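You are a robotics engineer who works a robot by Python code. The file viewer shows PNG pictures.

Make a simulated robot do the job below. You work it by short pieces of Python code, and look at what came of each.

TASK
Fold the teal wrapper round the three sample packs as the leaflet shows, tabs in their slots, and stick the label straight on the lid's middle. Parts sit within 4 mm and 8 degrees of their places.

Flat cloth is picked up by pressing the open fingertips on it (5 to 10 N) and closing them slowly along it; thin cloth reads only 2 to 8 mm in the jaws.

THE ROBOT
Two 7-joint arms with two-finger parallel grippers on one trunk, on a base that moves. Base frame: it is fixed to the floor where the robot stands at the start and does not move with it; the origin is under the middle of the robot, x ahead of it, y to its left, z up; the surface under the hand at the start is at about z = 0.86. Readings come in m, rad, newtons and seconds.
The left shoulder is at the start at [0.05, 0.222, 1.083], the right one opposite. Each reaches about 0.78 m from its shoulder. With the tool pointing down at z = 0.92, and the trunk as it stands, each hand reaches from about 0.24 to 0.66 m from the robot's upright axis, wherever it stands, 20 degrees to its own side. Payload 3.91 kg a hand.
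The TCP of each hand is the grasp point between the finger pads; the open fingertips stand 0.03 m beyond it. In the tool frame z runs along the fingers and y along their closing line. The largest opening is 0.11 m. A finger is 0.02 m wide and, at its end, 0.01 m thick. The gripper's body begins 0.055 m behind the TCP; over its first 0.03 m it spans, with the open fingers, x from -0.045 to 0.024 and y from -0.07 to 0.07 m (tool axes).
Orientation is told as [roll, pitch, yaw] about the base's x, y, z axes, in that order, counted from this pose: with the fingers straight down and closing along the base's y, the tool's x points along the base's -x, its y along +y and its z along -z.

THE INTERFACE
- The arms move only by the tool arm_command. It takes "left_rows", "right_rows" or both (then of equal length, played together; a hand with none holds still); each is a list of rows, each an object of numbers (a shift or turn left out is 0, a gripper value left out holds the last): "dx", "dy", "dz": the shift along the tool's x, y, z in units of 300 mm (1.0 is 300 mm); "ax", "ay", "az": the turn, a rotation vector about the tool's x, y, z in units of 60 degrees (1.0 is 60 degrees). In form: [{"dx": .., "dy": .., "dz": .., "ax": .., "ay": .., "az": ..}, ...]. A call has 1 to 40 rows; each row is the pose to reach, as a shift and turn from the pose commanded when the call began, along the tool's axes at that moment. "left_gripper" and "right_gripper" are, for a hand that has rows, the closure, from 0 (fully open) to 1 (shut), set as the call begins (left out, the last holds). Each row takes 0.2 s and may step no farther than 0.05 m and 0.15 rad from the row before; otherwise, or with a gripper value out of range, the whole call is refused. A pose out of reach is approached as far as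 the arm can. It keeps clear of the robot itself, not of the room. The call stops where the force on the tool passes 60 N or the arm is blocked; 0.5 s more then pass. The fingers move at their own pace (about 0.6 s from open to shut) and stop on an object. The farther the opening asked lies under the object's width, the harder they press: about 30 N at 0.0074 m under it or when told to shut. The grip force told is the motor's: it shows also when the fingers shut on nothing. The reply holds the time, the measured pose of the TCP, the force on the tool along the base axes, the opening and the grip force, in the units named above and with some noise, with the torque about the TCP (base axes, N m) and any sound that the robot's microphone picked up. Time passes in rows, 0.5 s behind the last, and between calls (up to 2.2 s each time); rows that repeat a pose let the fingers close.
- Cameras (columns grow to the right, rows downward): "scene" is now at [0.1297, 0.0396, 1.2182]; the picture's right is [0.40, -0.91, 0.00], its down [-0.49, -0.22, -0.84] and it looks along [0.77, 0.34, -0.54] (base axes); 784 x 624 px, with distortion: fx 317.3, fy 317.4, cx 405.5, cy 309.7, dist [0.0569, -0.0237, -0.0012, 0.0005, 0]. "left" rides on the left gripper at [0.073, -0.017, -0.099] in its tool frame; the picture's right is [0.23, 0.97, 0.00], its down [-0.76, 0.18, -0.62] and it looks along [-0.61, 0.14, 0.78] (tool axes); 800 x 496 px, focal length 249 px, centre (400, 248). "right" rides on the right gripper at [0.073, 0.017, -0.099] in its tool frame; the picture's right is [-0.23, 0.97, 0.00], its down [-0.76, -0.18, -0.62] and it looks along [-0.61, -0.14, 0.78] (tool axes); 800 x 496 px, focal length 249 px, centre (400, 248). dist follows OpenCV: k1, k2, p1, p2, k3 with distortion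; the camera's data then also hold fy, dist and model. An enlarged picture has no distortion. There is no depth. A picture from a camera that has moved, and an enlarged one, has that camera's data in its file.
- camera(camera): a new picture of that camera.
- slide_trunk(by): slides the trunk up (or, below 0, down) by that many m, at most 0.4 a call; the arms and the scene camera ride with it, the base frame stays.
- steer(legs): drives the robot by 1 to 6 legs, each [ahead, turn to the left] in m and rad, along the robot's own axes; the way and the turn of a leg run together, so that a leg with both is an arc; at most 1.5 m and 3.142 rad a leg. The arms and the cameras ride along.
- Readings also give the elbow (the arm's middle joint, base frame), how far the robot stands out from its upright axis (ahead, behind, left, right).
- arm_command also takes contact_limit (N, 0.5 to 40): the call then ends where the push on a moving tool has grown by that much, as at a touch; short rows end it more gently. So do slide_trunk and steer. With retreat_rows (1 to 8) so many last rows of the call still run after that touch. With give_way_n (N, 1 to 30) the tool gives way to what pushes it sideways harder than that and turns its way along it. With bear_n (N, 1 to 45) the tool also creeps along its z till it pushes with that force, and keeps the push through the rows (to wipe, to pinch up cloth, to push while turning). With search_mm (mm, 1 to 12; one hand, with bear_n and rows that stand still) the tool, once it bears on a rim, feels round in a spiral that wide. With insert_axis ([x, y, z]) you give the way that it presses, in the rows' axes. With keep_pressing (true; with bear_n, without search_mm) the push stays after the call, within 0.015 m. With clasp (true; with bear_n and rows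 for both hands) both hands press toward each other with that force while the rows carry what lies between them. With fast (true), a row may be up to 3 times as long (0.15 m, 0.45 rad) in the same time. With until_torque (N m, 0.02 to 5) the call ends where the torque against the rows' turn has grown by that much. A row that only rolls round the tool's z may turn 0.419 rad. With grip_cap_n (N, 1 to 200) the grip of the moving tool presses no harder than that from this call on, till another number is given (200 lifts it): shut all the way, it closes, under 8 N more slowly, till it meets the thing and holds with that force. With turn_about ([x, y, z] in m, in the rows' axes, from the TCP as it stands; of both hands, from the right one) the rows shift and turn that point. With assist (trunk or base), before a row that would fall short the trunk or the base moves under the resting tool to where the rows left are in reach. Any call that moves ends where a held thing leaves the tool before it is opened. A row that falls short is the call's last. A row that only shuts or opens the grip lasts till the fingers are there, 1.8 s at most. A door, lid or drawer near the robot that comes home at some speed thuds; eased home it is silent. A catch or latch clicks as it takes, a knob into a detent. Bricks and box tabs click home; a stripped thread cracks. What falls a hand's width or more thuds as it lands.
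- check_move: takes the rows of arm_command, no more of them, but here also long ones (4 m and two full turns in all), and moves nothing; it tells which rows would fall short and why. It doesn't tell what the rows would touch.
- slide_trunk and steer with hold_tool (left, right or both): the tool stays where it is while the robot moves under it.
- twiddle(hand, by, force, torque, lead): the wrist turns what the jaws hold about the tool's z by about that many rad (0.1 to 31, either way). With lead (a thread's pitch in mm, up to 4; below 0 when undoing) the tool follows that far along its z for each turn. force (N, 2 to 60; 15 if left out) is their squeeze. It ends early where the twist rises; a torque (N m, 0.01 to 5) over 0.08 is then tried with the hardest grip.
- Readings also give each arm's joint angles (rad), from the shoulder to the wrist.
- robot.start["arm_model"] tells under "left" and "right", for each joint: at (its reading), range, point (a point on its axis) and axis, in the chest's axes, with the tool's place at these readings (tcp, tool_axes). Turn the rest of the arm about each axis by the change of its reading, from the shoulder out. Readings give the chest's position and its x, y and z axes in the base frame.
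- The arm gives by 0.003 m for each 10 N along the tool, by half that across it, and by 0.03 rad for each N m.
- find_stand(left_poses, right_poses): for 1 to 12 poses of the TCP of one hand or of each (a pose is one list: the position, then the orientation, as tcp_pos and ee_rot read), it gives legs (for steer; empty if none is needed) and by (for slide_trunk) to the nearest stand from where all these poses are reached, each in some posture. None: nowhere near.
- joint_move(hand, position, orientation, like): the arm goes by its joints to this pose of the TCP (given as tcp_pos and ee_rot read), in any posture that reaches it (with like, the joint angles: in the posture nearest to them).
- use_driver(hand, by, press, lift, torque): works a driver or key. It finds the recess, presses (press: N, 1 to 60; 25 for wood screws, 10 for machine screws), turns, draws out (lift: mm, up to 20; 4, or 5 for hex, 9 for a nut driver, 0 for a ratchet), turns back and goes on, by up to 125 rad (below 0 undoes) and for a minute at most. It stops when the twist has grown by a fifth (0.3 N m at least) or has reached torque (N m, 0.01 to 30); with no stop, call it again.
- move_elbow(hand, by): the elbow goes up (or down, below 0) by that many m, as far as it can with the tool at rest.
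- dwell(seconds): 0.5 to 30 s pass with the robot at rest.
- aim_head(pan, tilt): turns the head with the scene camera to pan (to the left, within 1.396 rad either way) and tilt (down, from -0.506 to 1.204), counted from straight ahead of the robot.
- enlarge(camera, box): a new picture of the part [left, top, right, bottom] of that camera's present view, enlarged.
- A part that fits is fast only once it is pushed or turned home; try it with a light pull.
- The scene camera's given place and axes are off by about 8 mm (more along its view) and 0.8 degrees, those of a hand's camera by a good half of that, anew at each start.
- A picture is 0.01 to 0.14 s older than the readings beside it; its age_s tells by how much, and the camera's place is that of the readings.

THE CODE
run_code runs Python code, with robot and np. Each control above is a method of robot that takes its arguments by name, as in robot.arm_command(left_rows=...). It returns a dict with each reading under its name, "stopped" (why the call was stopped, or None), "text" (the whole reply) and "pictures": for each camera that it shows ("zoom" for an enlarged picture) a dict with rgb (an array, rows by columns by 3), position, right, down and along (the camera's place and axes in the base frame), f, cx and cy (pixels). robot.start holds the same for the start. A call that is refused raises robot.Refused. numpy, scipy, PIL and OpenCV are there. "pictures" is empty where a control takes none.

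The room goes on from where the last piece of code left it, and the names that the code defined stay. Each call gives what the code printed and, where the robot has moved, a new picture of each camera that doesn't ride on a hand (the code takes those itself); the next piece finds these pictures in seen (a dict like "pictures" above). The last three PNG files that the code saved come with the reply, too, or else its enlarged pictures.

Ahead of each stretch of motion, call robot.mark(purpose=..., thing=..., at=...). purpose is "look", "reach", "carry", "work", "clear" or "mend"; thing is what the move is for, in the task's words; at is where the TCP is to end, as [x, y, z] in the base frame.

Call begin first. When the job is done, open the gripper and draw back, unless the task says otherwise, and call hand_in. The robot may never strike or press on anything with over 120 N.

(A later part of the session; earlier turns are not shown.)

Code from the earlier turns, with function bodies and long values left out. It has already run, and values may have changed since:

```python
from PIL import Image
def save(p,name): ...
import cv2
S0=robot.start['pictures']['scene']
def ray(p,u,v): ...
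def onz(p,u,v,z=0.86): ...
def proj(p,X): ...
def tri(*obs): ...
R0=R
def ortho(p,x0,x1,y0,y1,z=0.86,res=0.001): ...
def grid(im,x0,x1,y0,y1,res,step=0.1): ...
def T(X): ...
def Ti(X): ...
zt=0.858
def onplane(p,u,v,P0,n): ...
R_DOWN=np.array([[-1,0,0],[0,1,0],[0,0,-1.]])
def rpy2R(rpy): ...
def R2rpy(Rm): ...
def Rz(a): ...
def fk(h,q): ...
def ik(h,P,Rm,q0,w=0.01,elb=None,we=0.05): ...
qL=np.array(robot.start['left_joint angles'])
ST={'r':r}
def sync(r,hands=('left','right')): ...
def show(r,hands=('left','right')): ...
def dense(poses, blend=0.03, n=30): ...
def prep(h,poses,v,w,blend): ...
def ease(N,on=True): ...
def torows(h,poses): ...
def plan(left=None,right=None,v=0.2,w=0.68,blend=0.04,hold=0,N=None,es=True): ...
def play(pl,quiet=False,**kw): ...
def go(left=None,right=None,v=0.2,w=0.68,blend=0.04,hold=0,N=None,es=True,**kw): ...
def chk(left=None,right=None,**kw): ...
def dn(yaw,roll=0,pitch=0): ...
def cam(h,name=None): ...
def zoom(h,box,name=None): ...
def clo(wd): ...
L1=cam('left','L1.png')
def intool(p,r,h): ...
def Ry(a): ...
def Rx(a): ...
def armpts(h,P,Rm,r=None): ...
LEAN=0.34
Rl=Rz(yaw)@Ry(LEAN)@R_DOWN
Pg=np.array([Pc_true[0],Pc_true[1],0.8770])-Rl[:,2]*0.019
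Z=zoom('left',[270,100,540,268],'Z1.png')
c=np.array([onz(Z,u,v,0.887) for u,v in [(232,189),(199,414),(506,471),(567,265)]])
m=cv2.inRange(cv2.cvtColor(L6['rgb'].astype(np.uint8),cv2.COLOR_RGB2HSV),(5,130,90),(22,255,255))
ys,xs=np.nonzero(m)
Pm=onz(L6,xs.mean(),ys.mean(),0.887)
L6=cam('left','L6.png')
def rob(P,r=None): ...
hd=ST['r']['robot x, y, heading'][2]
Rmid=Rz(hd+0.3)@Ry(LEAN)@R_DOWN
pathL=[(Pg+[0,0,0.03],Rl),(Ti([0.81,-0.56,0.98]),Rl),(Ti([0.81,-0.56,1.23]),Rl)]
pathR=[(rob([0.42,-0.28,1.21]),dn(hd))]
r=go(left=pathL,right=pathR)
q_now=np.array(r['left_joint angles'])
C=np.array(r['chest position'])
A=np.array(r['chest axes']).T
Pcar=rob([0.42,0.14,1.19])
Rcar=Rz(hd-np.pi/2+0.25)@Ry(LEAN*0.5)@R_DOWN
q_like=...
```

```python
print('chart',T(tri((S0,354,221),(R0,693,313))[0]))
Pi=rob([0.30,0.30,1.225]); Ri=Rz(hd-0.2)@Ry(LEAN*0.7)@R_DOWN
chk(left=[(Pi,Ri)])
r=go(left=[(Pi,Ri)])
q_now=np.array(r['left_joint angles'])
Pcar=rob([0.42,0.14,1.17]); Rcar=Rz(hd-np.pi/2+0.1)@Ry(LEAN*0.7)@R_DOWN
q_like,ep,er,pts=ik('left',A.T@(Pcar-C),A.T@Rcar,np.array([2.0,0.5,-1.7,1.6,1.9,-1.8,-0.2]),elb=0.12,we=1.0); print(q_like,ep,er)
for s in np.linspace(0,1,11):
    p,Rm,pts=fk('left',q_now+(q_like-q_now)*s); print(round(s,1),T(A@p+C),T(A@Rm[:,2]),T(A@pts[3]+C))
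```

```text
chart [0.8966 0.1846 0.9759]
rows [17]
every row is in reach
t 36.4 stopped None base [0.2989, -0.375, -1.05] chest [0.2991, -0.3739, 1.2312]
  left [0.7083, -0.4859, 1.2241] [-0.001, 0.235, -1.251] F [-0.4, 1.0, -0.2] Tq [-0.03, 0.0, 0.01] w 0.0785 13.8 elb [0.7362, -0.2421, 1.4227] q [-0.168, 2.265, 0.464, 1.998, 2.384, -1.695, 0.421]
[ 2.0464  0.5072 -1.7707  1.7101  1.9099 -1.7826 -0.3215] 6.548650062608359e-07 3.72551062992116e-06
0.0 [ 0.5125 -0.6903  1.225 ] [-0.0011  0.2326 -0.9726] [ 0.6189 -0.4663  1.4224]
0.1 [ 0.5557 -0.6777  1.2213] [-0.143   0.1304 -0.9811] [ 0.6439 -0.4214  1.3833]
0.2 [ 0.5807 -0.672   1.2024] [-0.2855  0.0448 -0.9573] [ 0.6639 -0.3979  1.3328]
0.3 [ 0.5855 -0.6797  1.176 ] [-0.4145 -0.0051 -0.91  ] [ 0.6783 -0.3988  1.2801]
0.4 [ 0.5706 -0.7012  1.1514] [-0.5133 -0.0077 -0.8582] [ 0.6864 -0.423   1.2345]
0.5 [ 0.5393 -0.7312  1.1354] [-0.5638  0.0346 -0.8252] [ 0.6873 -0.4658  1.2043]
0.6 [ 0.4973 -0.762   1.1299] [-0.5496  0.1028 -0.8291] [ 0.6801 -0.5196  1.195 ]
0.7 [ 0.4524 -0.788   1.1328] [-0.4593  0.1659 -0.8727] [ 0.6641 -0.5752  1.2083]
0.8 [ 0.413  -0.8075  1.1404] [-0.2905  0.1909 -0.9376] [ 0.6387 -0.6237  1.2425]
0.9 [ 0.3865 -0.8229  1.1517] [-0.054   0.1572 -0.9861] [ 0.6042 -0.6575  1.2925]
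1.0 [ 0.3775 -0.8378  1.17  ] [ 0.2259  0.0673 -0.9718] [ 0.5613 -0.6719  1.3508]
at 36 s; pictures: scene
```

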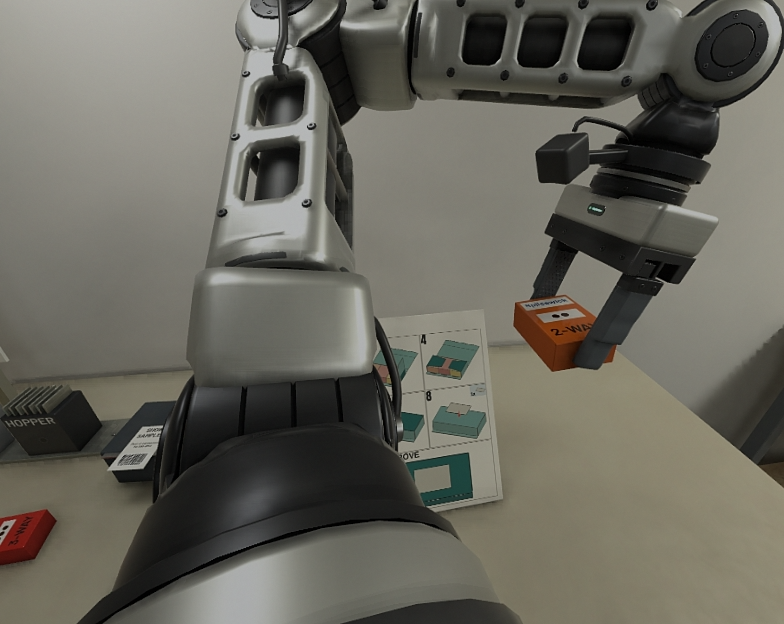

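```python
W0=np.array([0.394,0.482,0]); WY=0.427
def Wp(X,Y,z): return W0+Rz(WY)@np.array([X,Y,0])+[0,0,z]
fs=robot.find_stand(left_poses=[list(Wp(0,0.055,0.9))+[0,0,WY-1.57],list(Wp(0.18,0.09,0.9))+[0,0,WY],[0.435,0.70,0.9,0,0,0.52]],right_poses=[list(Wp(0,-0.055,0.9))+[0,0,WY+1.57],list(Wp(0.18,-0.09,0.9))+[0,0,WY],[0.555,0.205,0.9,0,0,0.4]])
print(fs['text'])
x,y,h=ST['r']['robot x, y, heading']
for a,t_ in fs['legs']:
    if abs(t_)>1e-6: x+=a/t_*(np.sin(h+t_)-np.sin(h)); y-=a/t_*(np.cos(h+t_)-np.cos(h))
    else: x+=a*np.cos(h); y+=a*np.sin(h)
    h+=t_
print(x,y,h,T([x,y,0]), 'mine',Wp(-0.39,0,0),T(Wp(-0.39,0,0)))
```

```text
legs: [[0.0, -0.321], [-0.7115, 0.0], [0.0, 1.892]]
by: -0.3
0.15768879893394352 0.32234614553568863 0.5209999999999999 [0.2539 0.2536 0.    ] mine [0.039  0.3205 0.    ] [0.1411 0.2904 0.    ]
at 36 s; pictures: scene
```

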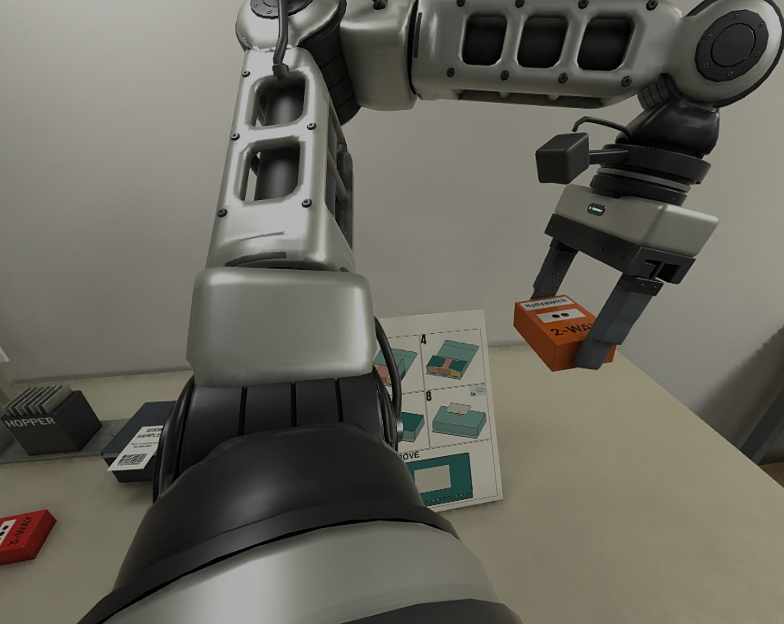

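```python
robot.mark(purpose='carry',thing='orange sample pack',at=[0.372,0.532,0.896])
r=robot.steer(legs=[[-0.7458,-0.326],[0,1.803]]); show(r); sync(r)
if not r['stopped']:
    r=robot.aim_head(pan=0.0,tilt=0.85); sync(r)
```

```text
t 44.8 stopped None base [0.0373, 0.3203, 0.435] chest [0.0395, 0.3216, 1.2306]
  left [0.1891, 0.7174, 1.2235] [-0.005, 0.234, 0.227] F [-0.3, 0.7, -0.1] Tq [0.02, 0.03, -0.02] w 0.0785 13.6 elb [-0.0537, 0.7663, 1.4227] q [-0.162, 2.262, 0.461, 2.0, 2.382, -1.696, 0.421]
  right [0.5374, 0.2382, 1.2084] [-0.001, 0.0, 0.428] F [-0.2, 0.0, 1.2] Tq [-0.01, 0.02, -0.04] w 0.11 0.1 elb [0.4233, -0.0104, 1.3055] q [2.009, 0.993, -1.583, 1.73, 1.873, -1.88, 0.782]
at 47 s; pictures: scene
```

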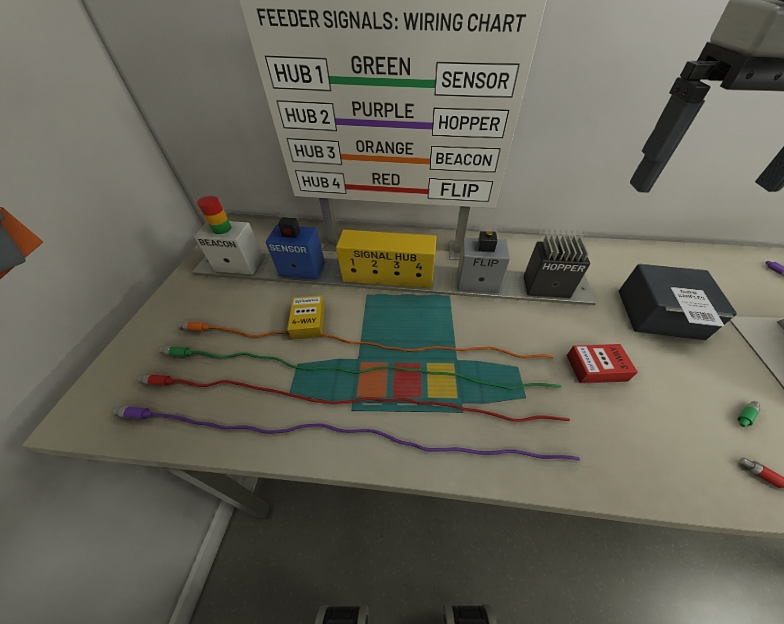

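```python
S4=seen['scene']; r4=ST['r']
ZS4=zoom('scene',[280,255,540,462],'Z1.png')
L7=cam('left','L7.png'); R7=cam('right','R7.png')
```

```text
at 47 s; pictures: Z1.png, L7.png, R7.png
```

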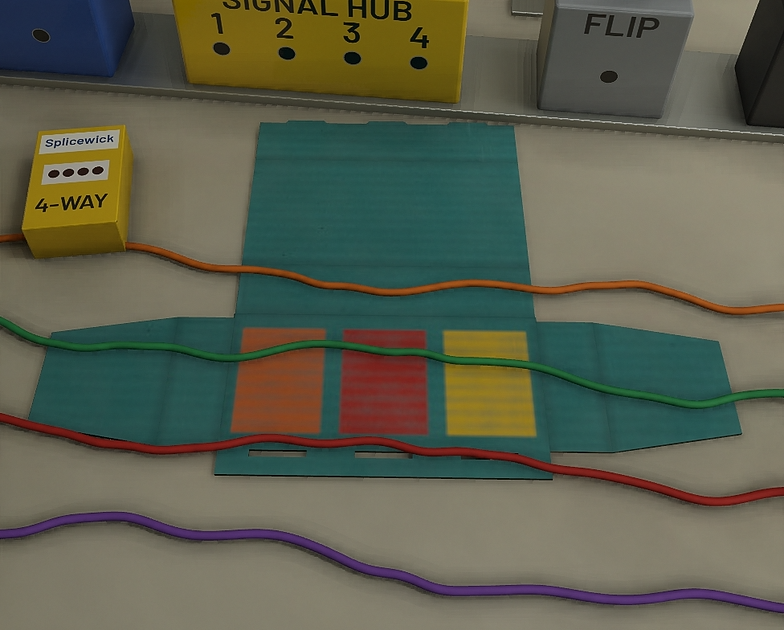

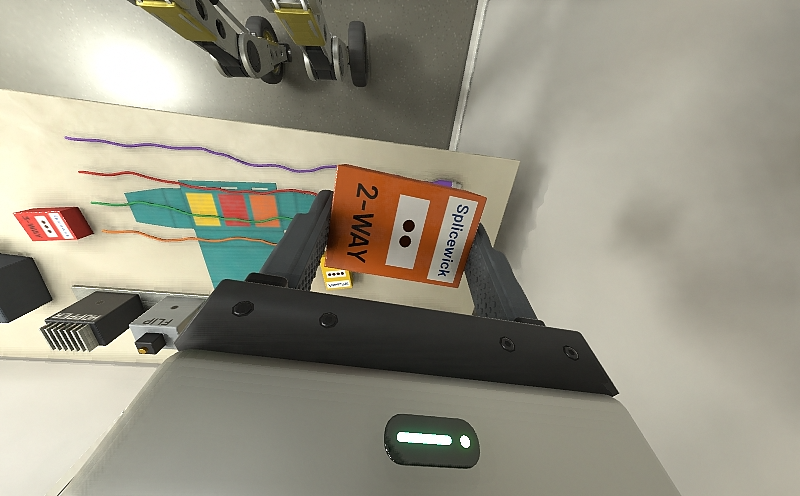

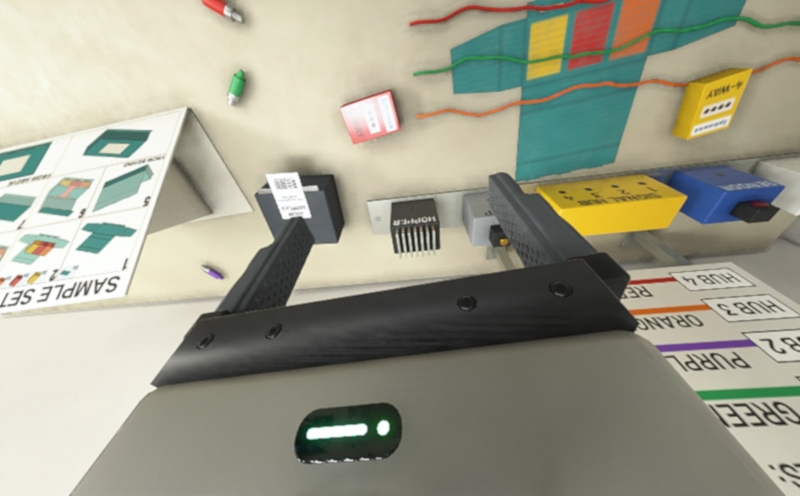

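```python
def Wi(P): return Rz(-WY)@(np.asarray(P,float)-W0)
def orthoW(p,x0,x1,y0,y1,z=0.859,res=0.0004,step=0.02,gr=True):
    xs=np.arange(x1,x0,-res); ys=np.arange(y1,y0,-res)
    Y,X=np.meshgrid(ys,xs)
    P=(Rz(WY)@np.stack([X,Y,np.full_like(X,z)],-1).reshape(-1,3).T).T+W0
    uv=proj(p,P); bad=((P-np.asarray(p['position']))@np.asarray(p['along']))<0.02; uv[:,bad]=-1
    im=cv2.remap(np.asarray(p['rgb']).astype(np.uint8),uv[0].reshape(X.shape).astype(np.float32),uv[1].reshape(X.shape).astype(np.float32),cv2.INTER_CUBIC)
    if gr:
        for x in np.arange(np.ceil(x0/step)*step,x1,step):
            rr=int(round((x1-x)/res)); cv2.line(im,(0,rr),(8,rr),(255,0,255),1); cv2.putText(im,'%d'%round(x*1000),(10,rr+4),0,0.4,(255,0,255),1)
            for y in np.arange(np.ceil(y0/step)*step,y1,step):
                cc=int(round((y1-y)/res)); cv2.circle(im,(cc,rr),1,(255,255,255),-1)
        for y in np.arange(np.ceil(y0/step)*step,y1,step):
            cc=int(round((y1-y)/res)); cv2.line(im,(cc,0),(cc,8),(255,0,255),1); cv2.putText(im,'%d'%round(y*1000),(cc-12,20),0,0.4,(255,0,255),1)
    return im
def sv(im,name): Image.fromarray(im).save(name)
sv(orthoW(ZS4,-0.09,0.23,-0.21,0.21),'O1.png')
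pts={'lipL':(214,475),'lipR':(553,478),'backL':(260,123),'backR':(513,126),'baseBL':(235,316),'baseBR':(536,320),'fLb':(53,332),'fLf':(27,421),'fRb':(719,342),'fRf':(742,434),'wLb':(176,317),'wRb':(594,323),'wRf':(616,451)}
for k,(u,v) in pts.items(): print(k,Wi(onz(ZS4,u,v,0.859)))
ZS5=zoom('scene',[435,330,565,433],'Z1.png')
ZS6=zoom('scene',[345,265,475,368],'Z2.png')
```

```text
lipL [-0.0535  0.0864  0.859 ]
lipR [-0.0547 -0.089   0.859 ]
backL [0.1997 0.0837 0.859 ]
backR [ 0.1972 -0.0909  0.859 ]
baseBL [0.0432 0.0853 0.859 ]
baseBR [ 0.0408 -0.0903  0.859 ]
fLb [0.0321 0.1891 0.859 ]
fLf [-0.0235  0.1906  0.859 ]
fRb [ 0.0264 -0.1934  0.859 ]
fRf [-0.0301 -0.1927  0.859 ]
wLb [0.0424 0.1196 0.859 ]
wRb [ 0.0389 -0.1238  0.859 ]
wRf [-0.0398 -0.124   0.859 ]
at 47 s; pictures: O1.png, Z1.png, Z2.png
```

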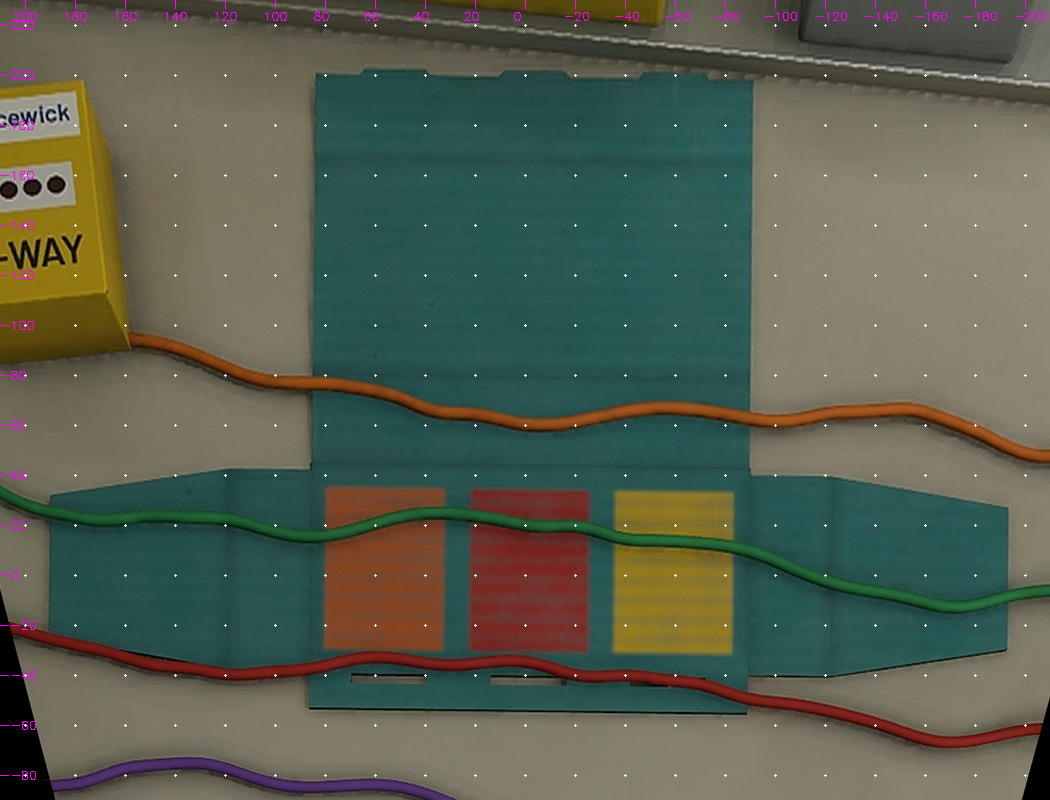

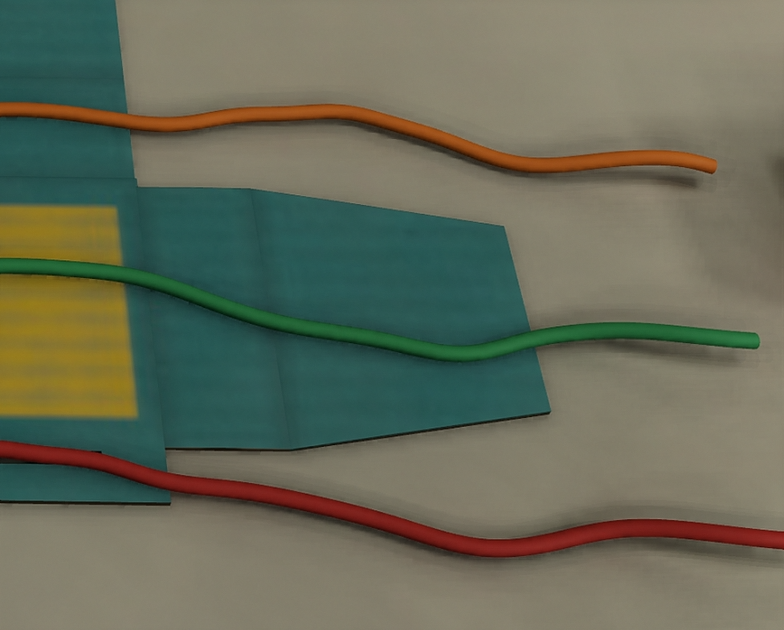

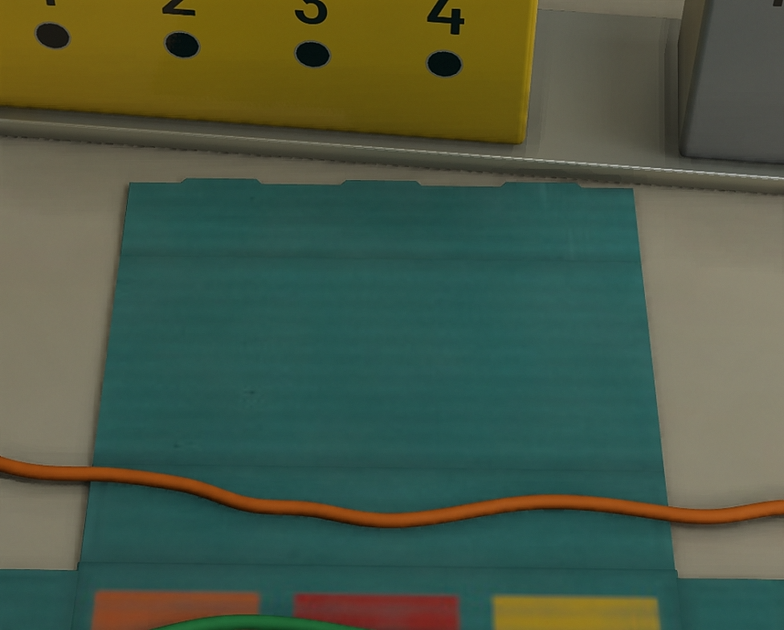

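```python
W0=Wp(0.0025,-0.002,0); WY=0.427+0.011
r=ST['r']; C=np.array(r['chest position']); A=np.array(r['chest axes']).T; q_now=np.array(r['left_joint angles'])
Rpl=Rz(WY-np.pi/2)@Ry(LEAN)@R_DOWN
for zz in (0.897,1.03):
  for el in (-0.05,0.0,0.06):
    q,ep,er,pts=ik('left',A.T@(Wp(0,0.05,zz)-C),A.T@Rpl,np.array([1.7,0.3,-1.7,1.6,1.6,-1.6,-0.2]),elb=el,we=1.0); print(zz,el,q,round(ep,4),round(er,3),pts[3])
Ppre=Wp(0,0.075,1.03)
q_like,ep,er,pts=ik('left',A.T@(Ppre-C),A.T@Rpl,np.array([1.7,0.3,-1.7,1.6,1.6,-1.6,-0.2]),elb=0.03,we=1.0); print(q_like)
for s in np.linspace(0,1,11):
    p,Rm,pts=fk('left',q_now+(q_like-q_now)*s); print(round(s,1),Wi(A@p+C),Rz(-WY)@A@Rm[:,2],T(A@pts[3]+C))
ZR7=zoom('right',[310,70,440,151],'Z1.png')
ZS7=zoom('scene',[540,310,670,413],'Z2.png')
```

```text
0.897 -0.05 [ 1.4244  0.1495 -1.912   1.5594  1.3876 -1.5484 -0.0919] 0.0 0.0 [ 0.343  0.248 -0.05 ]
0.897 0.0 [ 1.6059  0.0607 -2.1419  1.5594  1.5901 -1.3417 -0.0748] 0.0 0.0 [ 0.3483  0.2235 -0.0003]
0.897 0.06 [ 1.8243 -0.132  -2.4407  1.5594  1.9091 -1.0464 -0.132 ] 0.0 0.0 [0.3378 0.1703 0.0588]
1.03 -0.05 [ 1.4336  0.2186 -1.4883  1.6961  1.4104 -1.9771 -0.101 ] 0.0001 0.001 [ 0.3423  0.2673 -0.0387]
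1.03 0.0 [ 1.5766  0.2186 -1.6469  1.6958  1.5382 -1.8347 -0.0863] 0.0 0.0 [0.3449 0.2674 0.0002]
1.03 0.06 [ 1.7953  0.1754 -1.8909  1.6958  1.7293 -1.6096 -0.1007] 0.0 0.0 [0.3403 0.2555 0.0598]
[ 1.6879  0.2865 -1.7718  1.7625  1.6157 -1.7238 -0.1028]
0.0 [-0.0887  0.3034  1.2251] [-0.2254  0.0455 -0.9732] [0.1977 0.7449 1.4217]
0.1 [-0.0903  0.3507  1.2077] [-0.1742 -0.1105 -0.9785] [0.1611 0.7777 1.3762]
0.2 [-0.0897  0.3754  1.1736] [-0.1441 -0.2598 -0.9548] [0.1442 0.8009 1.32  ]
0.3 [-0.0814  0.3732  1.1317] [-0.1463 -0.386  -0.9108] [0.1499 0.8135 1.2613]
0.4 [-0.0653  0.3451  1.0921] [-0.1851 -0.4701 -0.863 ] [0.1773 0.8149 1.2089]
0.5 [-0.0462  0.2969  1.0621] [-0.2518 -0.4941 -0.8321] [0.2222 0.8049 1.1703]
0.6 [-0.0304  0.2375  1.0439] [-0.3225 -0.4459 -0.835 ] [0.278  0.7839 1.1507]
0.7 [-0.0212  0.1776  1.0346] [-0.3617 -0.3227 -0.8746] [0.3364 0.7525 1.1524]
0.8 [-0.0174  0.1269  1.0299] [-0.3323 -0.1347 -0.9335] [0.3892 0.712  1.1744]
0.9 [-0.0128  0.0919  1.0275] [-0.2107  0.0952 -0.9729] [0.4293 0.6641 1.2125]
1.0 [-0.     0.075  1.03 ] [-0.      0.3335 -0.9428] [0.452  0.6105 1.2606]
at 47 s; pictures: Z1.png, Z2.png
```

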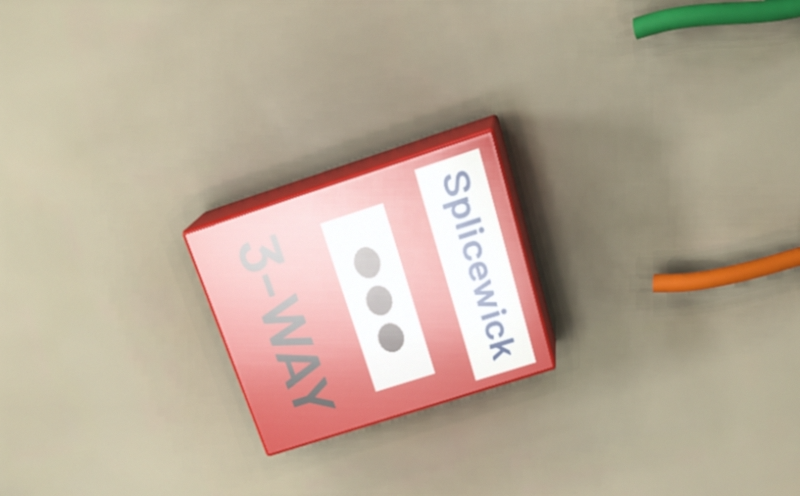

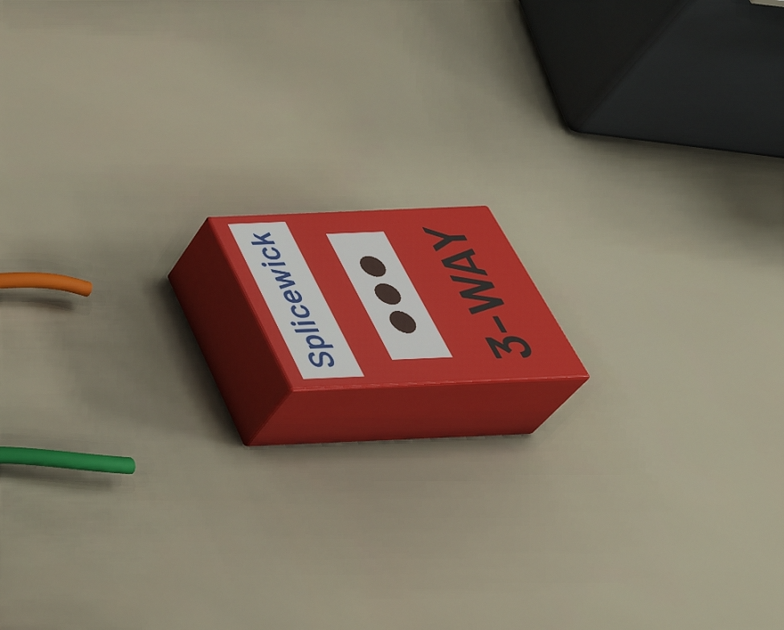

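```python
w1=T(onz(L7,452,148,0)); w2=T(onz(L7,478,2,0)); print('wall foot',w1,w2,T(onz(S4,190,620,0)),'table corner',T(onz(S4,25,446,zt)),T(onz(L7,520,161,zt)))
if min(w1[1],w2[1])>0.92:
    robot.mark(purpose='carry',thing='orange sample pack',at=[float(x) for x in Wp(0,0.05,0.896)])
    r=robot.joint_move(hand='left',position=[float(x) for x in Ppre],orientation=[float(x) for x in R2rpy(Rpl)],like=[float(x) for x in q_like]); show(r); sync(r)
    L8=cam('left','L8.png'); r8=r
    ZL8=zoom('left',[260,60,560,246],'Z1.png')
```

```text
wall foot [0.404  0.9437 0.    ] [-0.1557  0.9341  0.    ] [0.1513 0.9359 0.    ] table corner [0.3735 0.8627 0.858 ] [0.3838 0.8608 0.858 ]
Traceback (most recent call last):
  File "code30", line 4, in <module>
    r=robot.joint_move(hand='left',position=[float(x) for x in Ppre],orientation=[float(x) for x in R2rpy(Rpl)],like=[float(x) for x in q_like]); show(r); sync(r)
Refused: it found no way there; nothing moved
at 47 s; pictures: scene
```

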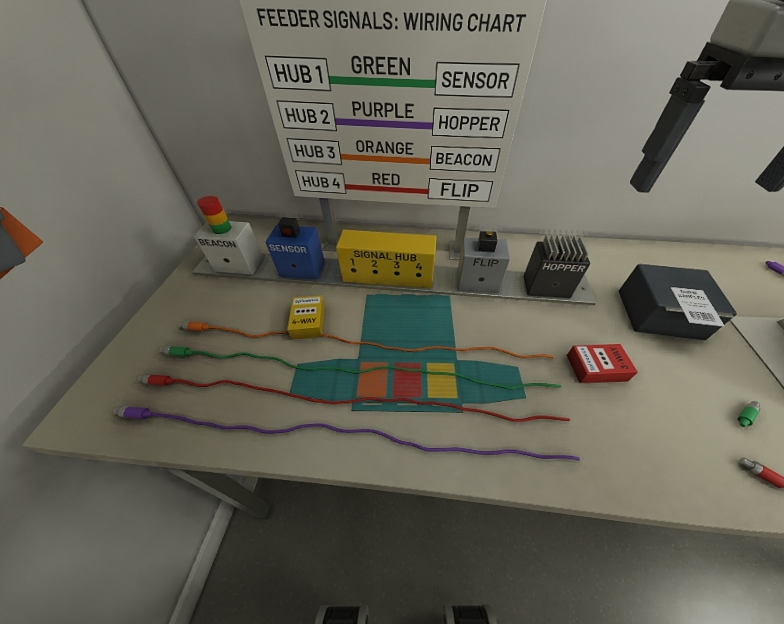

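```python
def chk1(h,poses):
    rows=torows(h,poses)
    return robot.check_move(**{h+'_rows':rows})['text']
print(chk1('left',[(Ppre,Rpl)]))
print(chk1('left',[(Wp(0,0.05,0.897),Rpl)]))
Rpl2=Rz(WY+np.pi/2)@Ry(LEAN)@R_DOWN
print(chk1('left',[(Wp(0,0.055,1.03),Rpl2)]))
print(chk1('left',[(Wp(0,0.055,1.03),Rpl2),(Wp(0,0.055,0.897),Rpl2)]))
print(chk1('left',[(Wp(0,0.17,1.1),Rz(WY-0.6)@R_DOWN)]))
print(ST['r']['text'])
```

```text
left hand would fall short: row 1 (row 1: joint 1, 2 at its end (1 is at the shoulder); short by 0.108 m and 0.471 rad; another posture of the arm reaches the last pose; with assist the robot looks for a place from which the rows are in reach)
left hand would fall short: row 1 (row 1: joint 1, 2 at its end (1 is at the shoulder); short by 0.189 m and 0.611 rad; another posture of the arm reaches the last pose; with assist the robot looks for a place from which the rows are in reach)
left hand would fall short: row 1 (row 1: joint 1, 2 at its end (1 is at the shoulder); short by 0.009 m and 0.035 rad; another posture of the arm reaches the last pose; with assist the robot looks for a place from which the rows are in reach)
left hand would fall short: row 1, 2 (row 1: joint 1, 2 at its end (1 is at the shoulder); short by 0.009 m and 0.035 rad; another posture of the arm reaches the last pose; with assist the robot looks for a place from which the rows are in reach)
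every row is in reach
clock: 46.6
left_tcp_pos: [0.1889, 0.7176, 1.2235]
left_ee_rot: [-0.005, 0.234, 0.227]
left_wrist_force: [0.0, 0.4, -0.2]
left_wrist_torque: [0.02, 0.01, -0.05]
left_gripper_width: 0.0785
left_gripper_force: 14.2
left_joint angles: [-0.162, 2.262, 0.461, 2.0, 2.382, -1.696, 0.421]
left_elbow: [-0.0537, 0.7663, 1.4227]
right_tcp_pos: [0.5373, 0.2385, 1.2084]
right_ee_rot: [-0.001, 0.0, 0.428]
right_wrist_force: [-0.1, 0.1, 0.8]
right_wrist_torque: [-0.01, 0.03, 0.05]
right_gripper_width: 0.11
right_gripper_force: 0.0
right_joint angles: [2.009, 0.993, -1.583, 1.73, 1.873, -1.88, 0.782]
right_elbow: [0.4233, -0.0104, 1.3055]
trunk travel left (down, up): [-0.472, 0.01]
robot x, y, heading: [0.0373, 0.3204, 0.435]
stands out: [0.467, 0.293, 0.521, 0.523]
chest position: [0.0394, 0.3218, 1.2306]
chest axes: [[0.9099, 0.4147, 0.0], [-0.4147, 0.9099, 0.0], [0.0, 0.0, 1.0]]
head pan, tilt: [0.002, 0.85]
at 47 s; pictures: scene
```

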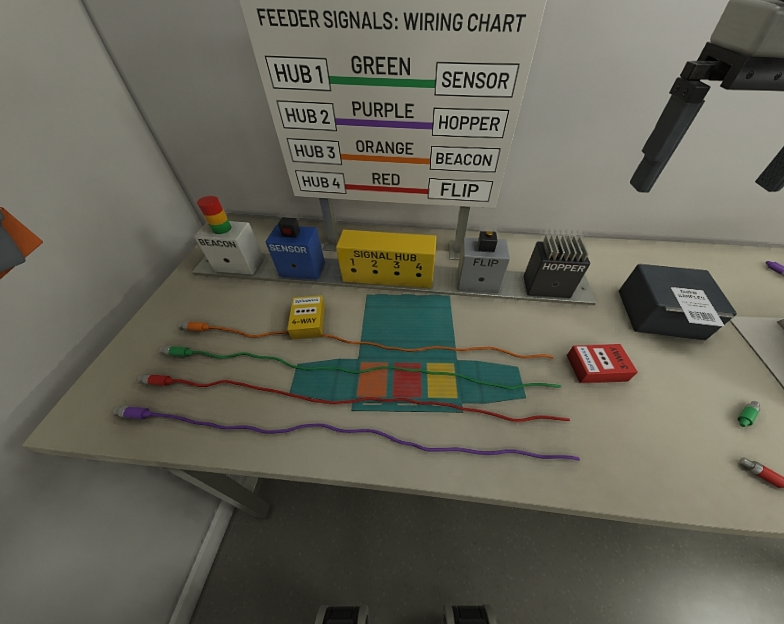

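```python
cands=[(Ppre,Rpl,None),(Wp(0,0.09,1.10),Rpl,0.06),(Wp(0.0,0.14,1.10),Rz(WY-1.0)@Ry(0.2)@R_DOWN,0.06),(Wp(0.0,0.2,1.12),Rz(WY-0.5)@Ry(0.2)@R_DOWN,0.08),(Wp(-0.02,0.28,1.12),Rz(WY-0.3)@Ry(0.2)@R_DOWN,0.06)]
robot.mark(purpose='carry',thing='orange sample pack',at=[float(x) for x in Wp(0,0.05,0.896)])
for P,Rm,el in cands:
    kw={}
    if el is not None:
        q,ep,er,pts=ik('left',A.T@(P-C),A.T@Rm,np.array([1.8,0.6,-1.7,1.6,1.8,-1.7,0]),elb=el,we=1.0); print(q,ep); kw['like']=[float(x) for x in q]
    try:
        r=robot.joint_move(hand='left',position=[float(x) for x in P],orientation=[float(x) for x in R2rpy(Rm)],**kw); show(r); sync(r); break
    except robot.Refused as ex: print('refused',Wi(P),ex)
```

```text
refused [0.    0.075 1.03 ] it found no way there; nothing moved
[ 1.7881  0.3486 -1.6566  1.7882  1.7211 -1.854  -0.1406] 5.81207861714667e-07
refused [-0.    0.09  1.1 ] it found no way there; nothing moved
[ 1.8142  0.5926 -1.6801  1.8546  1.8233 -1.735   0.2617] 1.8953415503780029e-06
refused [0.   0.14 1.1 ] it found no way there; nothing moved
[ 1.9538  0.7799 -1.8018  1.8571  1.9465 -1.7077  0.5567] 3.087381452920252e-06
refused [0.   0.2  1.12] it found no way there; nothing moved
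[ 1.9729  1.0533 -1.8067  1.9342  1.9049 -1.7777  0.5857] 4.015873526228496e-06
refused [-0.02  0.28  1.12] it found no way there; nothing moved
at 47 s; pictures: scene
```

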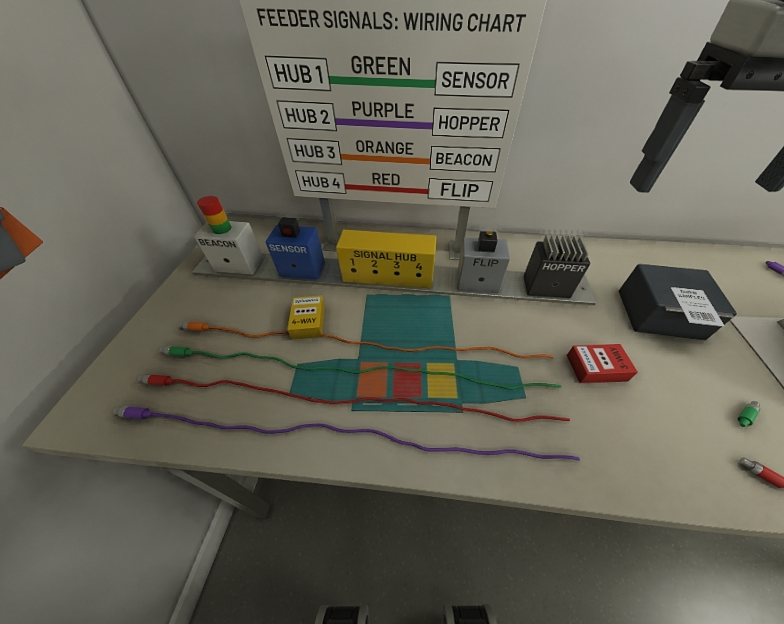

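```python
import time
t0=time.time()
for (x,y,z) in [(0.28,0.42,0.95),(0.2,0.42,0.95),(0.12,0.42,0.98),(0.2,0.36,0.95),(0.28,0.34,0.94),(0.15,0.45,1.05),(0.25,0.48,1.0)]:
    Pv=rob([x,y,z]); Rv=Rz(WY-0.3)@Ry(0.2)@R_DOWN
    tx=chk1('left',[(Pv,Rv),(Wp(0,0.06,0.96),Rpl)])
    print((x,y,z),tx[:150])
print(time.time()-t0)
```

```text
(0.28, 0.42, 0.95) every row is in reach
(0.2, 0.42, 0.95) every row is in reach
(0.12, 0.42, 0.98) left hand would fall short: row 1, 2 (row 1: joint 4 at its end (1 is at the shoulder); short by 0.094 m and 0.035 rad; another posture of the arm rea
(0.2, 0.36, 0.95) every row is in reach
(0.28, 0.34, 0.94) left hand would fall short: row 2 (row 2: joint 1, 2 at its end (1 is at the shoulder); short by 0.159 m and 0.663 rad; another posture of the arm rea
(0.15, 0.45, 1.05) every row is in reach
(0.25, 0.48, 1.0) every row is in reach
1.3341257572174072
at 47 s; pictures: scene
```

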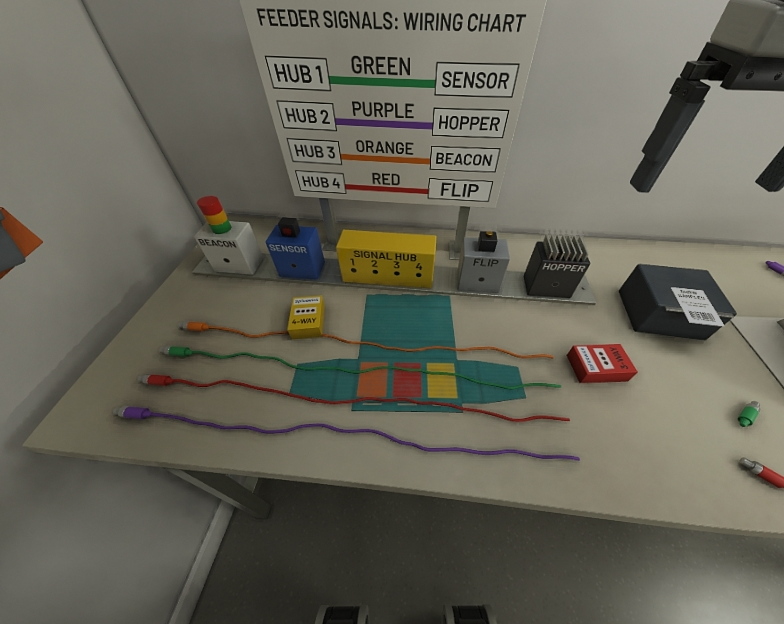

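```python
Pend=Wp(0,0.0565-0.0065,0.975)
ok=None
for (x,y,z) in [(0.25,0.43,1.0),(0.22,0.44,0.98),(0.22,0.46,0.97)]:
    Pv=rob([x,y,z]); Rv=Rz(WY-0.3)@Ry(0.25)@R_DOWN
    path=[(Pv,Rv),(Pend,Rpl)]
    pl=plan(left=path,blend=0.04)
    tx=robot.check_move(left_rows=torows('left',pl['left']+[(Wp(0,0.05,0.897),Rpl)]))['text']
    print((x,y,z),len(pl['left']),tx[:150])
    if tx.startswith('every row') and ok is None: ok=pl
robot.mark(purpose='carry',thing='orange sample pack',at=[float(x) for x in Wp(0,0.05,0.896)])
r=play(ok)
L8=cam('left','L8.png'); r8=r
```

```text
(0.25, 0.43, 1.0) 19 every row is in reach
(0.22, 0.44, 0.98) 20 every row is in reach
(0.22, 0.46, 0.97) 21 every row is in reach
t 50.9 stopped None base [0.0373, 0.3204, 0.435] chest [0.0395, 0.3206, 1.233]
  left [0.3753, 0.526, 0.9753] [0.0, 0.342, -1.134] F [0.4, 0.2, -1.0] Tq [0.01, -0.01, -0.01] w 0.0786 13.3 elb [0.2408, 0.7039, 1.2029] q [1.47, 0.211, -1.71, 1.667, 1.426, -1.761, -0.091]
at 51 s; pictures: scene, L8.png
```

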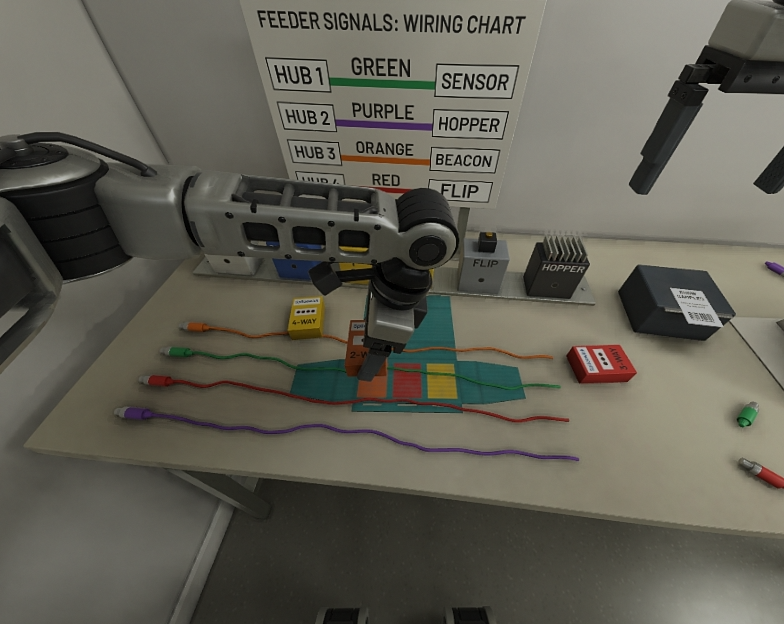

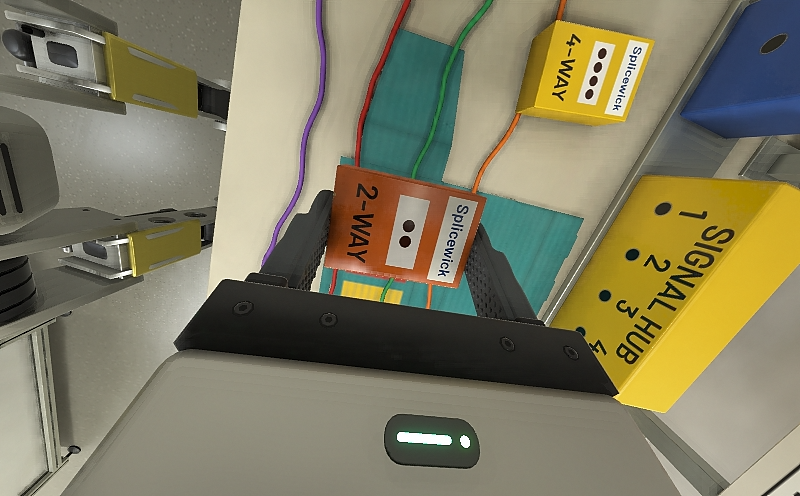

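```python
ZL8a=zoom('left',[320,10,670,227],'Z1.png')
ZL8b=zoom('left',[290,140,600,332],'Z2.png')
ZS8=zoom('scene',[280,285,470,436],'Z3.png')
```

```text
at 51 s; pictures: Z1.png, Z2.png, Z3.png
```

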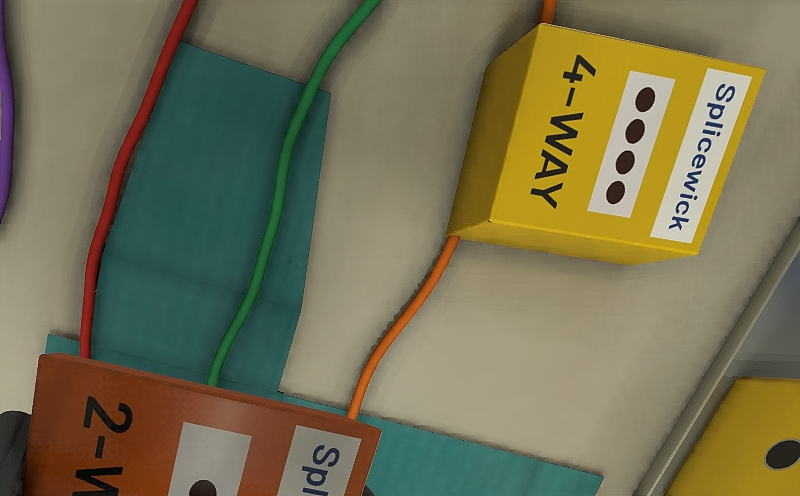

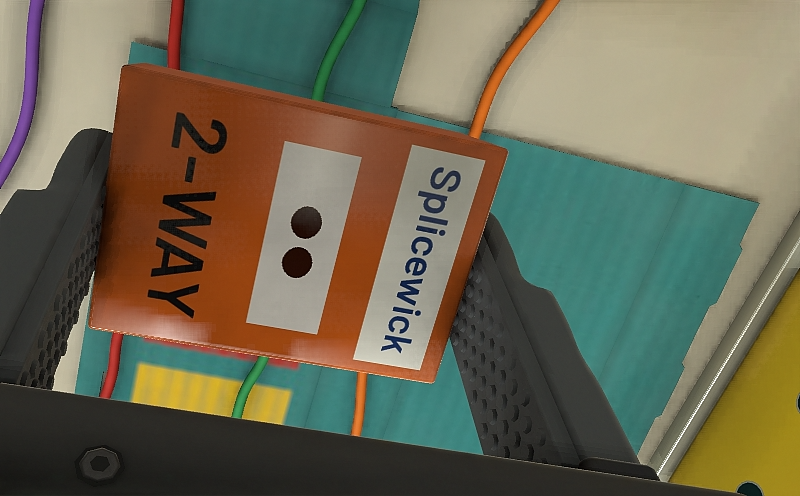

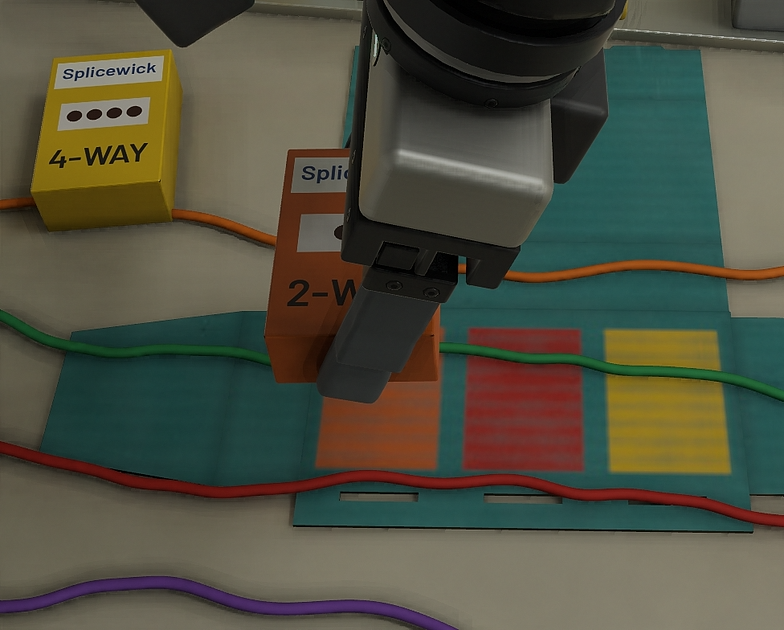

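```python
ZR8a=zoom('right',[440,0,760,198],'Z1.png')
ZR8b=zoom('right',[270,160,580,352],'Z2.png'); rR8=ST['r']
ZR8c=zoom('right',[225,150,375,243],'Z3.png')
```

```text
at 51 s; pictures: Z1.png, Z2.png, Z3.png
```

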